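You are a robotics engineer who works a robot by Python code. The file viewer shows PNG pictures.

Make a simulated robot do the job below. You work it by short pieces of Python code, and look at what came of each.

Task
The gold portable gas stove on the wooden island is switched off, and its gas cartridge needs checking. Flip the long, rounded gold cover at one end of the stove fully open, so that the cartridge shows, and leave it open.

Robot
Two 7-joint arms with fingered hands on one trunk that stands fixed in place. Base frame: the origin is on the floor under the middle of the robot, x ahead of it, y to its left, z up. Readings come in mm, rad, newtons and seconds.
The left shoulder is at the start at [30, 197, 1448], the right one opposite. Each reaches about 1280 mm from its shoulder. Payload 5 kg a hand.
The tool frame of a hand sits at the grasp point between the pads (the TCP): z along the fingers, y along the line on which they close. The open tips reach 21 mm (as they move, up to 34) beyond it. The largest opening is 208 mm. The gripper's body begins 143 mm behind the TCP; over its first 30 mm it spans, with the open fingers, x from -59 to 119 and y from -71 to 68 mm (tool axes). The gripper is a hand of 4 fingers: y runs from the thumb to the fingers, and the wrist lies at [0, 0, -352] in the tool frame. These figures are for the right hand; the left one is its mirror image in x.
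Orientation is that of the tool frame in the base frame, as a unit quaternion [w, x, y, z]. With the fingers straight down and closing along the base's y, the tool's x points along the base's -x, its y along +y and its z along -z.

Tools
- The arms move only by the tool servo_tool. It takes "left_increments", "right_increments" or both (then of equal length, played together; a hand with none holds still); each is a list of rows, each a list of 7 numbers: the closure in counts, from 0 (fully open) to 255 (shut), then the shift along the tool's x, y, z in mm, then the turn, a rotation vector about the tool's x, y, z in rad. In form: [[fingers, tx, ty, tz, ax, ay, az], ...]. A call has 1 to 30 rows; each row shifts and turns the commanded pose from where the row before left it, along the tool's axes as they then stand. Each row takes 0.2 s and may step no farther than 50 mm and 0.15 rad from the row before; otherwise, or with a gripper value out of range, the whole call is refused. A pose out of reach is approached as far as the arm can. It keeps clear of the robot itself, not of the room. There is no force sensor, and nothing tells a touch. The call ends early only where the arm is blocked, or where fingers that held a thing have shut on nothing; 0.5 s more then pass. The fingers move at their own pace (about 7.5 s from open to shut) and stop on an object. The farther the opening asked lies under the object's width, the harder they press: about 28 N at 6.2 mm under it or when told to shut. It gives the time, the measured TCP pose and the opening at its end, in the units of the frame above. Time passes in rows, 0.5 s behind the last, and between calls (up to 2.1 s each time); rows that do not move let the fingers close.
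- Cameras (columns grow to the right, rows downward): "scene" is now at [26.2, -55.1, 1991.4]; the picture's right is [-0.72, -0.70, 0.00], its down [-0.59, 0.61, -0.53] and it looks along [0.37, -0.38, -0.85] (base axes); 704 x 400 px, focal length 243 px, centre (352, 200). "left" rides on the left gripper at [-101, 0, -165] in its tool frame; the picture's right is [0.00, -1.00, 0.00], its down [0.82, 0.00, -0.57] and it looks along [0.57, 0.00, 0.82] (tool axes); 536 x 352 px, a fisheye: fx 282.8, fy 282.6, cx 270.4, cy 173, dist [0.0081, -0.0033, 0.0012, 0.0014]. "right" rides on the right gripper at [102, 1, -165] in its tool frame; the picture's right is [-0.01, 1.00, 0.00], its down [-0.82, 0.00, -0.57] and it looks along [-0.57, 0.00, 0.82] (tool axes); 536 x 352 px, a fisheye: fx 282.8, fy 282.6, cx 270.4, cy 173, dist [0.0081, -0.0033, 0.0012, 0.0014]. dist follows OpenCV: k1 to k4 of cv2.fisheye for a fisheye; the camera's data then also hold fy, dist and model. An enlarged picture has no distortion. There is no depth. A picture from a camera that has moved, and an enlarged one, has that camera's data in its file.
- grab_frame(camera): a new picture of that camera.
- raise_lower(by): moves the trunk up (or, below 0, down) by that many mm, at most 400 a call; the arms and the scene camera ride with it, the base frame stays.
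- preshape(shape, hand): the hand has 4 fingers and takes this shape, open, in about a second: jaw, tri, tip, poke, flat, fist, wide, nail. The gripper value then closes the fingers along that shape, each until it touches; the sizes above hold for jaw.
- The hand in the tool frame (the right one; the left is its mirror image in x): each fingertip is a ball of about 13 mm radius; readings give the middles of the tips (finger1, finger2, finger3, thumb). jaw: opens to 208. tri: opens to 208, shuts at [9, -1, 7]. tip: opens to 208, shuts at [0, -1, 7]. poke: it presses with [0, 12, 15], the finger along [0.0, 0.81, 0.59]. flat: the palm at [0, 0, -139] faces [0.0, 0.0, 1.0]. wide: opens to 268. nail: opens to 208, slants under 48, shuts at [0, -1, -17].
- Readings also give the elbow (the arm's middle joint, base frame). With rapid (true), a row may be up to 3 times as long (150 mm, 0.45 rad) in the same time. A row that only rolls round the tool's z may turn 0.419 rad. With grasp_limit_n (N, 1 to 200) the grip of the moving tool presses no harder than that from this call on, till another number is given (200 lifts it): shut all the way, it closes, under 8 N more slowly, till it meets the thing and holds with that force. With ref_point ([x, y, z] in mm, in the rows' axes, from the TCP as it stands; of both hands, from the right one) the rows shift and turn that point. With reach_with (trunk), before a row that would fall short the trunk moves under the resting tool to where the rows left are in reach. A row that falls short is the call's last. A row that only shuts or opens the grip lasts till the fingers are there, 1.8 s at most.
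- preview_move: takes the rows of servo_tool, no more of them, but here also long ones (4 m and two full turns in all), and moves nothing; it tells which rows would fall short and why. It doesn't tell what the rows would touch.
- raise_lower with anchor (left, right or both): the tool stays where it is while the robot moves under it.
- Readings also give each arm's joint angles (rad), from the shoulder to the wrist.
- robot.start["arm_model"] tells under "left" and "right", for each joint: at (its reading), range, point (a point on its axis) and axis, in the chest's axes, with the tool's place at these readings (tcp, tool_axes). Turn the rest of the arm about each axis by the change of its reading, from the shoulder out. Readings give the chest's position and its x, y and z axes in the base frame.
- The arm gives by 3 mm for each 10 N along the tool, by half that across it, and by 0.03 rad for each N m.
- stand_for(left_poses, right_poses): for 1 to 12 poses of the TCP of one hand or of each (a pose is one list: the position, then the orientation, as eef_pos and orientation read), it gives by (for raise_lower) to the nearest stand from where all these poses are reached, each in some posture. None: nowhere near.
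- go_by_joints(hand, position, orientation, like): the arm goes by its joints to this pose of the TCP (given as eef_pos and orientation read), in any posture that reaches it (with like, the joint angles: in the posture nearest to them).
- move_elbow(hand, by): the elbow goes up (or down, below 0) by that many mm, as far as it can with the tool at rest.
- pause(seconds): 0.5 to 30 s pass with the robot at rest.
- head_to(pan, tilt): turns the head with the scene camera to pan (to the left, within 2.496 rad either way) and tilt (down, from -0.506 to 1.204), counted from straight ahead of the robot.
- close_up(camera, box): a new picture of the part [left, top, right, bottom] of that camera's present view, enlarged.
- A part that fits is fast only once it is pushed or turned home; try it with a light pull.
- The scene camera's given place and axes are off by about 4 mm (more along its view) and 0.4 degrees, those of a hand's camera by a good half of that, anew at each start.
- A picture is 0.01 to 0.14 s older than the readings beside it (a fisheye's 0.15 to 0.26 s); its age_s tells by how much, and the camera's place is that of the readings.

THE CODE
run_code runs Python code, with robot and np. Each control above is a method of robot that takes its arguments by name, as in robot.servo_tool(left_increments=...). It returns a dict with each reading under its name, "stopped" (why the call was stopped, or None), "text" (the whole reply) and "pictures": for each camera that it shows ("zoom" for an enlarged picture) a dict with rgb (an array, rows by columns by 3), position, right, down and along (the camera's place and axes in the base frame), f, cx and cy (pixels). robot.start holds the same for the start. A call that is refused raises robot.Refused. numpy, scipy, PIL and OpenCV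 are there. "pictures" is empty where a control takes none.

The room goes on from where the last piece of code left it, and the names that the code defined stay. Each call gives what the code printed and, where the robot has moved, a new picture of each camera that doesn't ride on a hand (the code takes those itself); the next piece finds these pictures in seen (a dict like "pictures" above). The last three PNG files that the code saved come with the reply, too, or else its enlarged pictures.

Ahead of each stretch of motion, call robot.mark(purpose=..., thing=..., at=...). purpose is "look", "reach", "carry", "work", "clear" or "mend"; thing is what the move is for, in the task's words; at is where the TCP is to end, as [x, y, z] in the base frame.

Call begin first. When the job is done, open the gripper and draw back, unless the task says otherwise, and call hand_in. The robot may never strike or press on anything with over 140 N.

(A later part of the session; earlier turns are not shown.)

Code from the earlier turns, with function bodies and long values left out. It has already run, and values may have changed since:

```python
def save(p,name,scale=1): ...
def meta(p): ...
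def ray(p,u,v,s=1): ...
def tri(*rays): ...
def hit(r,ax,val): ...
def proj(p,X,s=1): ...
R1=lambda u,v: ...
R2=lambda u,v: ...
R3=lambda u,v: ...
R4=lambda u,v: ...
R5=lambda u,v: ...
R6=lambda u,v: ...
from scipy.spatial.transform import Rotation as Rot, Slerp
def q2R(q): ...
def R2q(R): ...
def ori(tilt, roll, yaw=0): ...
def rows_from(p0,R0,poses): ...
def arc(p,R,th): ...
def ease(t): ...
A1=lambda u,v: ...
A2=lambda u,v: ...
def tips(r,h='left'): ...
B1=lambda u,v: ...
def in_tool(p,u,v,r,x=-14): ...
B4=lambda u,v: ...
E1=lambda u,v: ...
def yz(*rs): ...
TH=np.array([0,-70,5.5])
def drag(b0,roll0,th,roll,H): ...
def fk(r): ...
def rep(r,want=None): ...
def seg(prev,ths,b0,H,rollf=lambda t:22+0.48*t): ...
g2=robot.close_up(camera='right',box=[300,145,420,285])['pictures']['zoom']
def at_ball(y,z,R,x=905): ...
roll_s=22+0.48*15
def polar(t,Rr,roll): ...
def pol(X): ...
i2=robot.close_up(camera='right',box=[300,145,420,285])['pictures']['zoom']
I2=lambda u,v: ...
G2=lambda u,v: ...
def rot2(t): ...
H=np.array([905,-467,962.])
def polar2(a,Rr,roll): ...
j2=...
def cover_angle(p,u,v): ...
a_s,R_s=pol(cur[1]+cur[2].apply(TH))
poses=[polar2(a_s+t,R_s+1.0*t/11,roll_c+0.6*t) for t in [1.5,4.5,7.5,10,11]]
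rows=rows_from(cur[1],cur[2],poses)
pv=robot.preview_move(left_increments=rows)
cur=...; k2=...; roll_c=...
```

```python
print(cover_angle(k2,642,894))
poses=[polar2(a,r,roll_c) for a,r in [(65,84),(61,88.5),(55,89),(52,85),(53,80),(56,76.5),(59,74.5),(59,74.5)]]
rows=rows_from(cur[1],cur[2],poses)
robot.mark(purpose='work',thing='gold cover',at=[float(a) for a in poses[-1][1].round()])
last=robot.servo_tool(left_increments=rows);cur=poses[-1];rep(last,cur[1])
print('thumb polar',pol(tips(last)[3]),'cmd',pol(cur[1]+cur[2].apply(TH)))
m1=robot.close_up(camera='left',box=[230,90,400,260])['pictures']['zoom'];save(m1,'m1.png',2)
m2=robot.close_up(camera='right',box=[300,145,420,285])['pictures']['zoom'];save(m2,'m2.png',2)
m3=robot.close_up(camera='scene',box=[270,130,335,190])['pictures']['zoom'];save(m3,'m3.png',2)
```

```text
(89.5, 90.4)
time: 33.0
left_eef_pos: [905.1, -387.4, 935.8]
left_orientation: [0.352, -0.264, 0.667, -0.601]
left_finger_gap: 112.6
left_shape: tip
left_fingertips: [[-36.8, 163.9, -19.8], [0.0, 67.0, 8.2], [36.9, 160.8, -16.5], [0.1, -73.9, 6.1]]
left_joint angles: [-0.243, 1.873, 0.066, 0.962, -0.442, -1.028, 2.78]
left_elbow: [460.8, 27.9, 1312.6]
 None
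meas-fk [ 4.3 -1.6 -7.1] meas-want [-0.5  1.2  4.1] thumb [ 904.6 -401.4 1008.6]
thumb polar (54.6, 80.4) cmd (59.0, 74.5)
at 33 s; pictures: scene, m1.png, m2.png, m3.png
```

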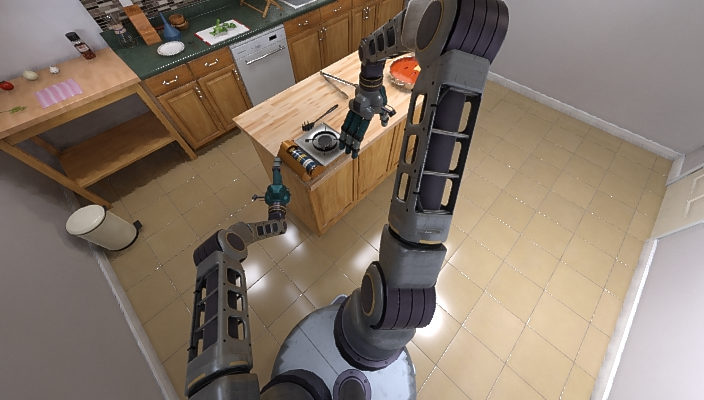

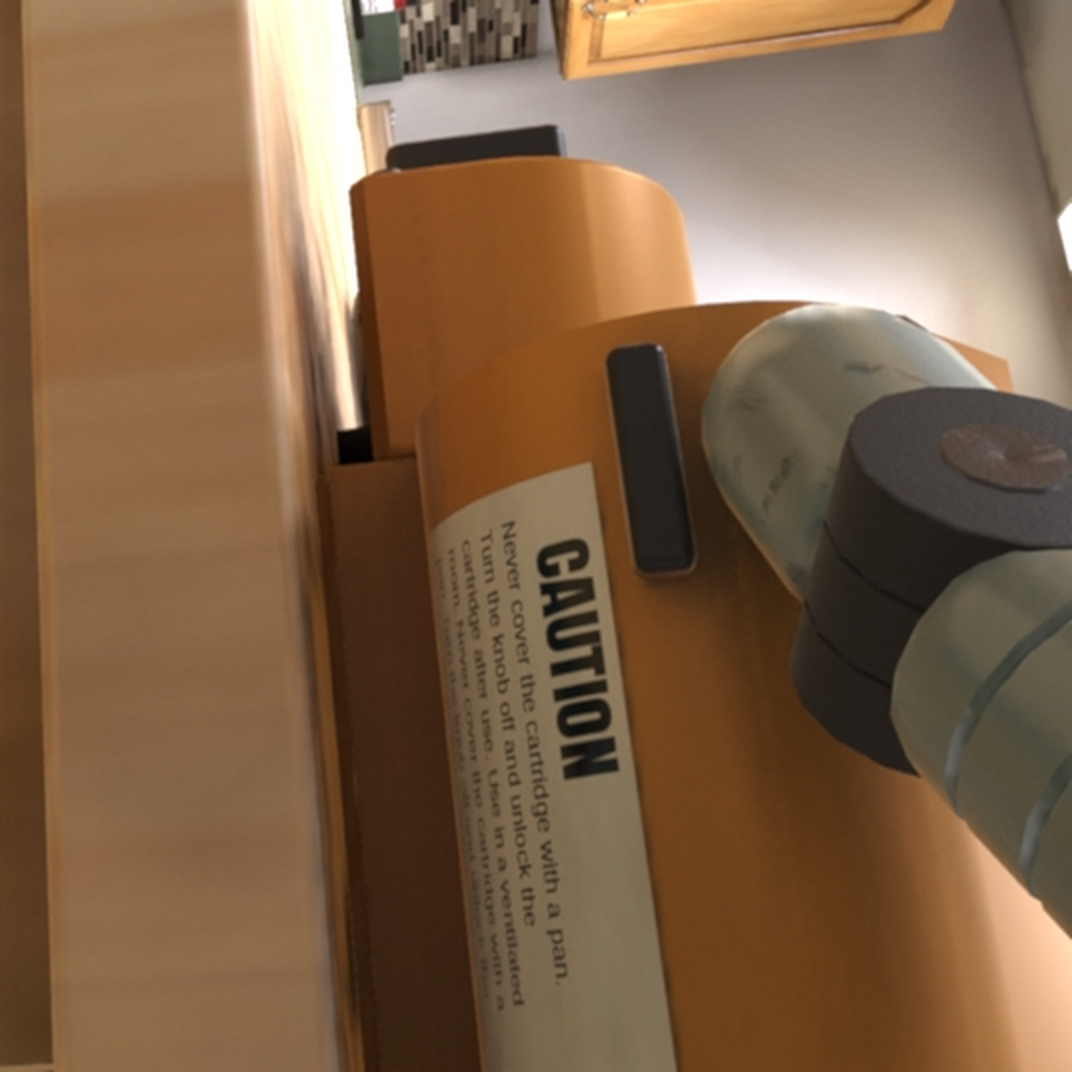

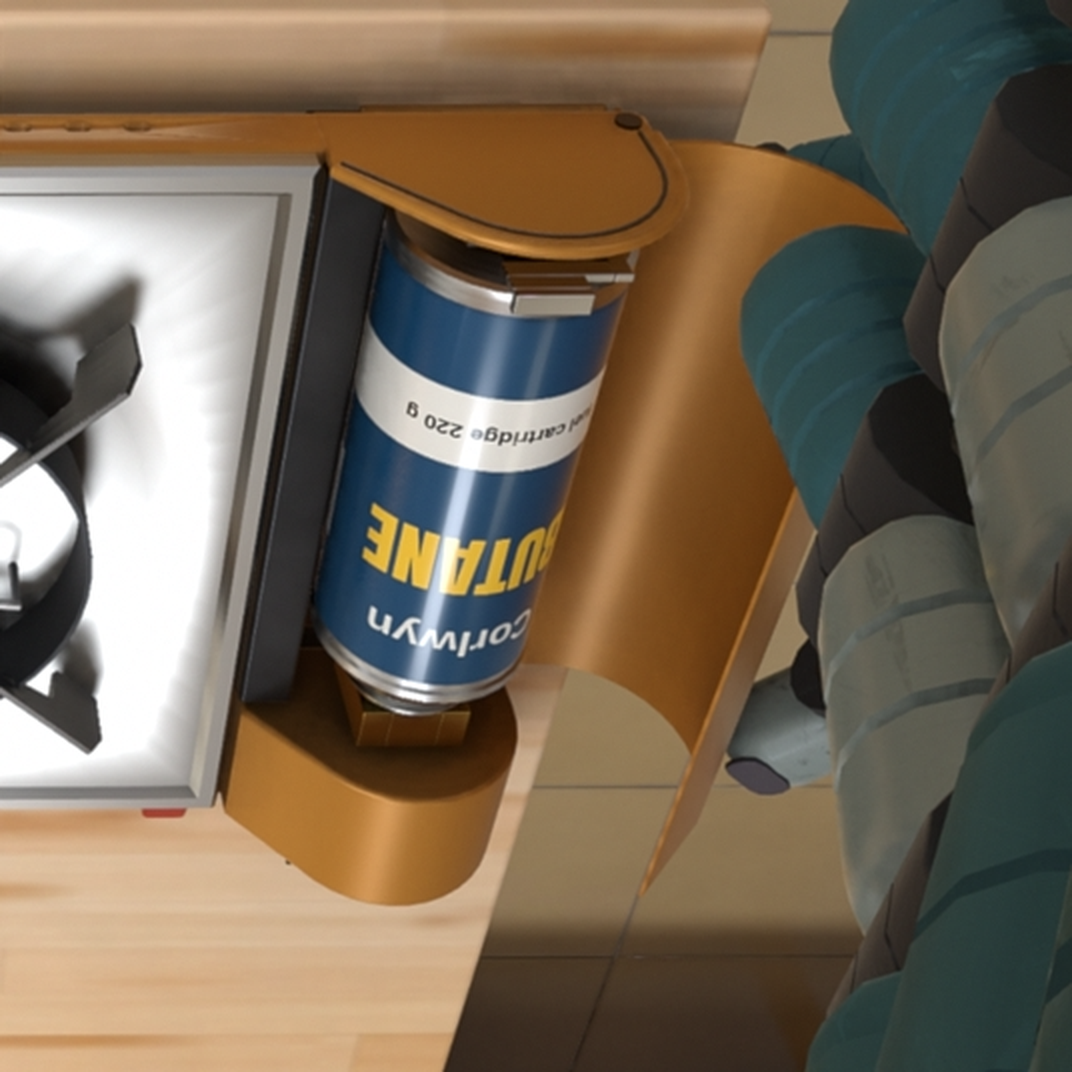

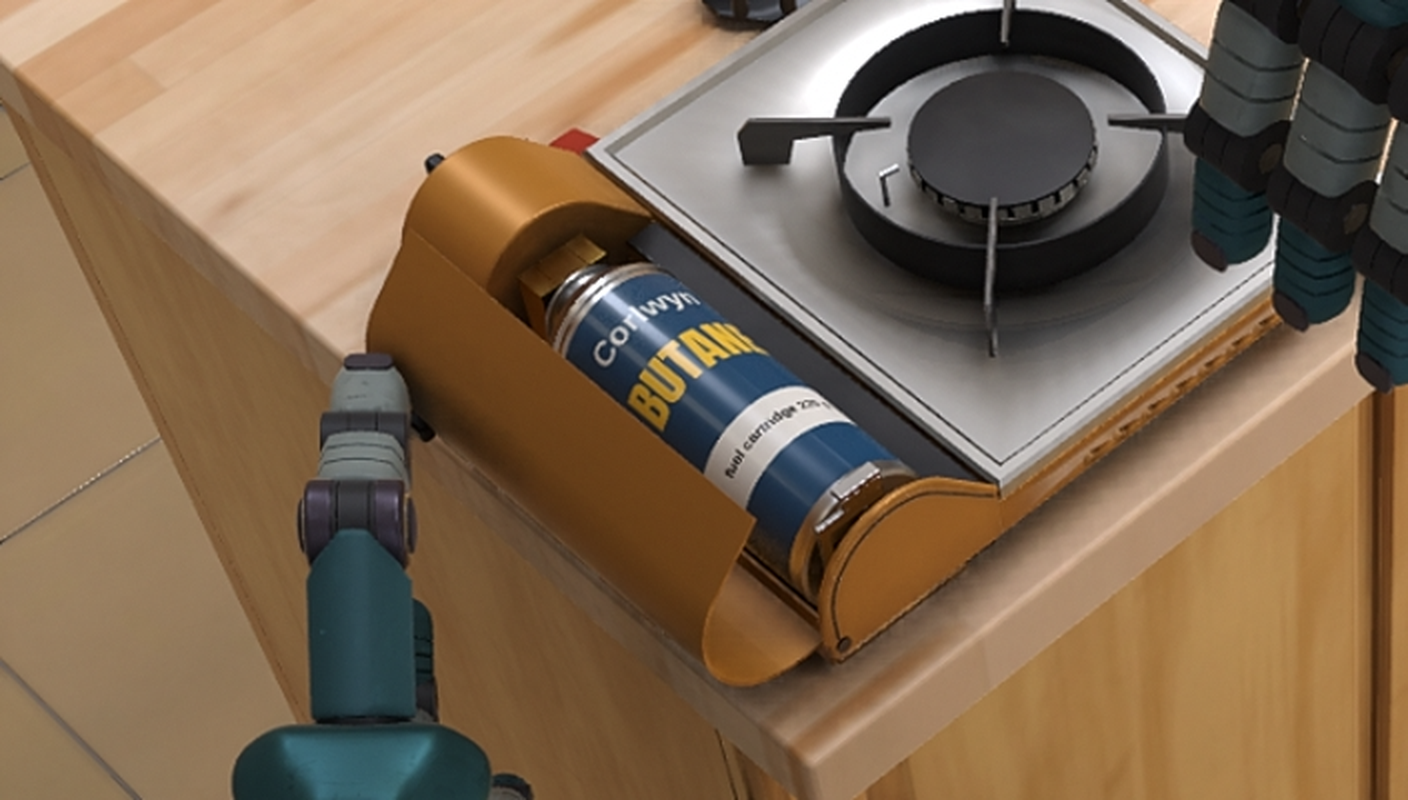

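```python
print(cover_angle(m2,642,895))
p0,R0=cur[1],cur[2];pe=p0+[-70,150,110];pc=p0+[0,50,45];Re=ori(52,60,4)
sl=Slerp([0,1],Rot.concatenate([R0,Re]));N=19;poses=[]
for i in range(1,N+1):
    s=ease((i/N)**0.75)
    poses.append((max(0,round(120-120*max(0,i-1)/18)),(1-s)**2*p0+2*s*(1-s)*pc+s*s*pe,sl(s*s)))
    g,p,R=poses[-1]
    if i<9 or i==N: print(pol(p+R.apply([0,-15-104*(1-g/255),6])),end=' ')
rows=rows_from(p0,R0,poses)
pv=robot.preview_move(left_increments=rows);print(pv['text'])
if 'fall short' not in pv['text']:
    robot.mark(purpose='clear',thing='gold cover',at=[float(a) for a in pe.round()])
    last=robot.servo_tool(left_increments=rows);cur=poses[-1];rep(last,cur[1])
    n1=robot.grab_frame(camera='left')['pictures']['left'];save(n1,'n1.png',2)
    n2=robot.close_up(camera='right',box=[300,145,420,285])['pictures']['zoom'];save(n2,'n2.png',2)
    n3=robot.close_up(camera='scene',box=[260,105,380,190])['pictures']['zoom'];save(n3,'n3.png',1)
```

```text
(89.4, 90.6)
(58.2, 78.7) (55.6, 87.5) (53.7, 98.0) (51.9, 109.8) (50.4, 122.4) (49.4, 135.2) (48.4, 148.4) (47.6, 161.3) (42.5, 245.3) every row is in reach
left fingertips at the last pose, as now bent (base frame): [[854.0, -121.0, 922.0], [847.0, -210.0, 981.0], [811.0, -174.0, 892.0], [834.0, -279.0, 1105.0]]
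time: 37.5
left_eef_pos: [835.3, -239.1, 1043.1]
left_orientation: [0.394, -0.193, 0.769, -0.465]
left_finger_gap: 205.4
left_shape: tip
left_fingertips: [[-36.8, 163.9, -19.8], [-0.2, 117.8, 7.5], [36.8, 161.1, -16.2], [0.2, -118.2, 5.7]]
left_joint angles: [-0.291, 1.34, -0.086, 1.765, -0.286, -1.11, 2.471]
left_elbow: [485.0, 93.1, 1557.5]
 None
meas-fk [ 4.7 -3.5 -3.7] meas-want [-0.3 -0.5  1.4] thumb [ 831.4 -300.7 1144.1]
at 37 s; pictures: scene, n1.png, n2.png, n3.png
```

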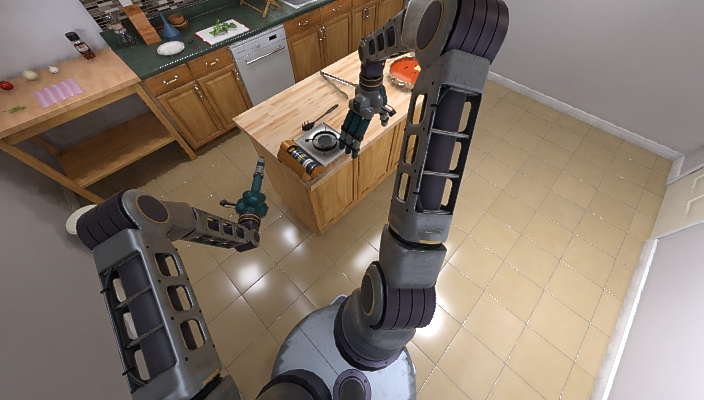

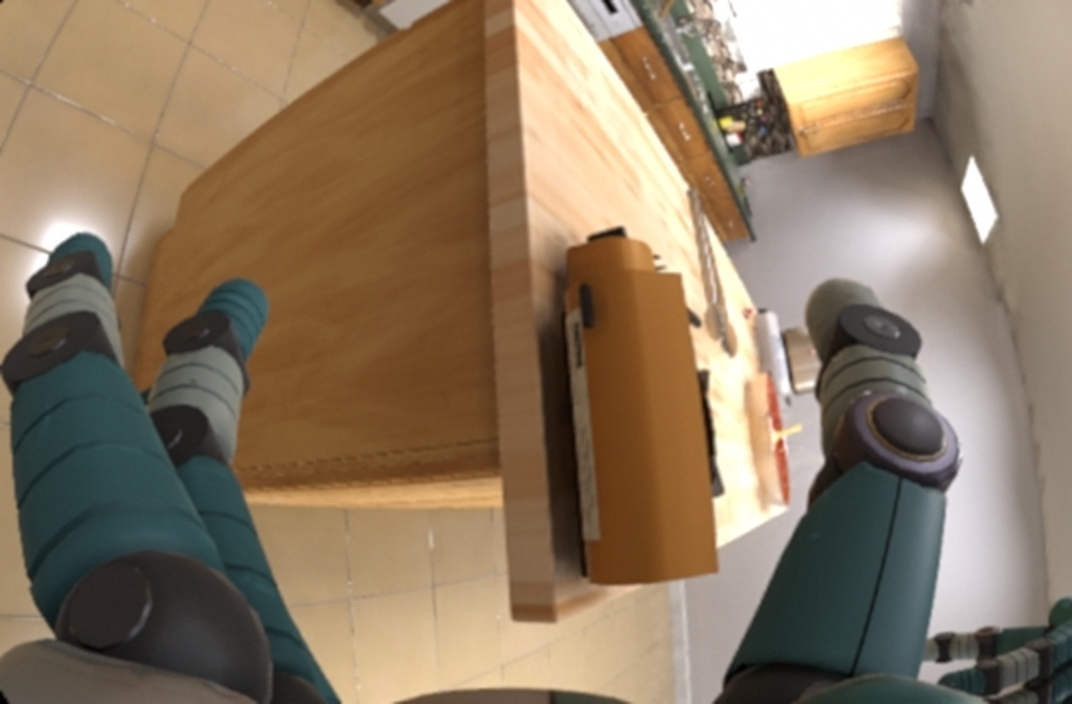

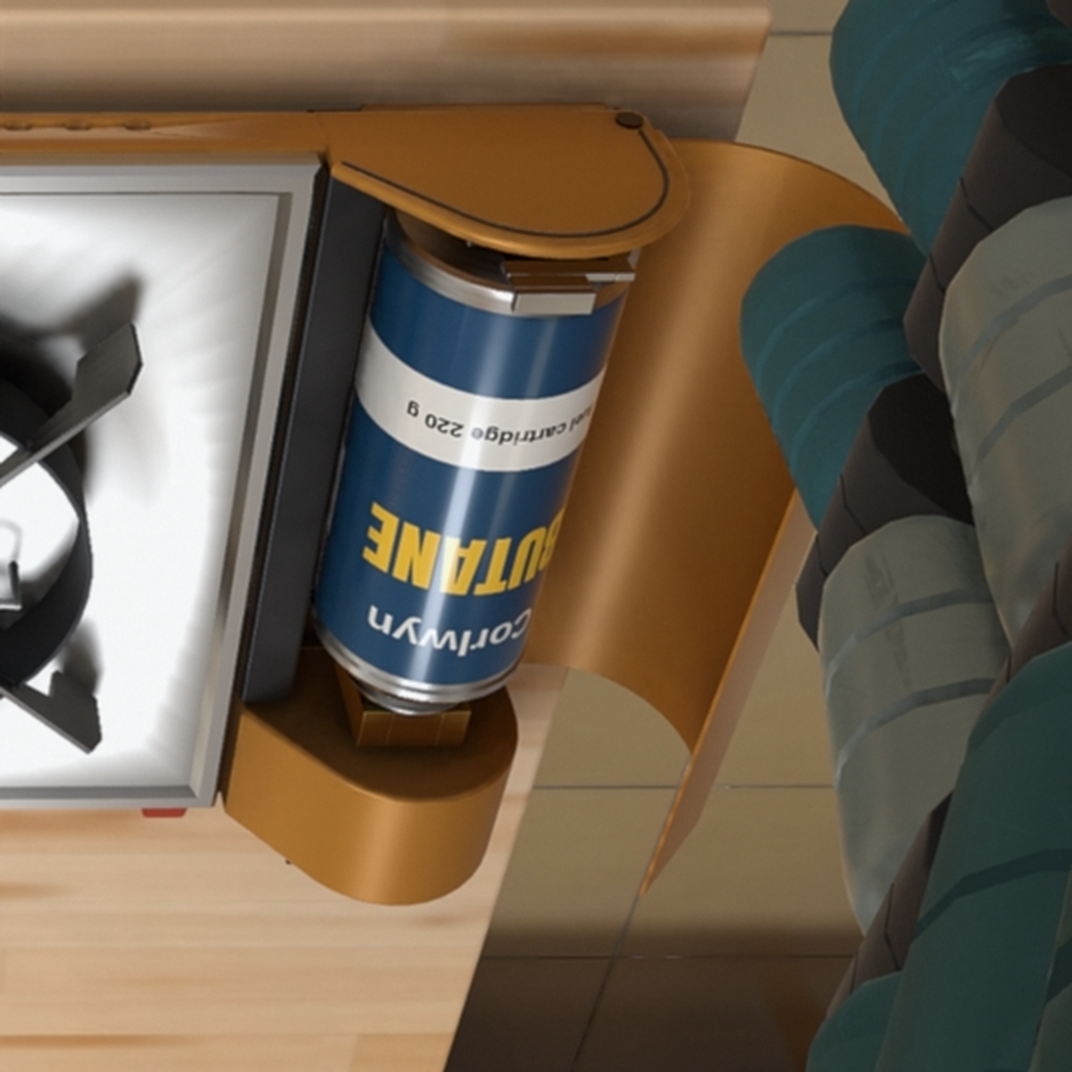

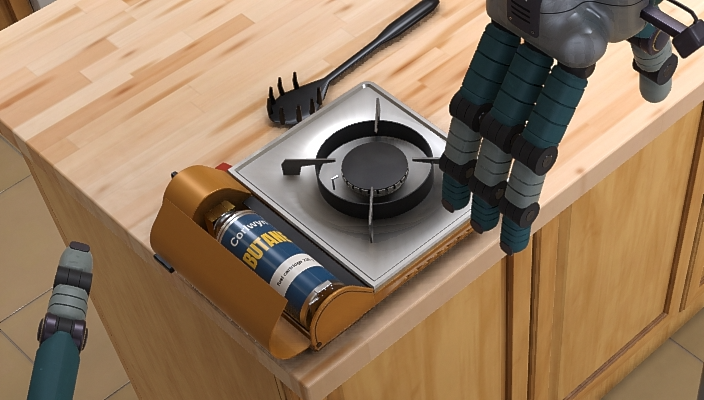

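Request:
hand_in()

```text
Handed in.
```

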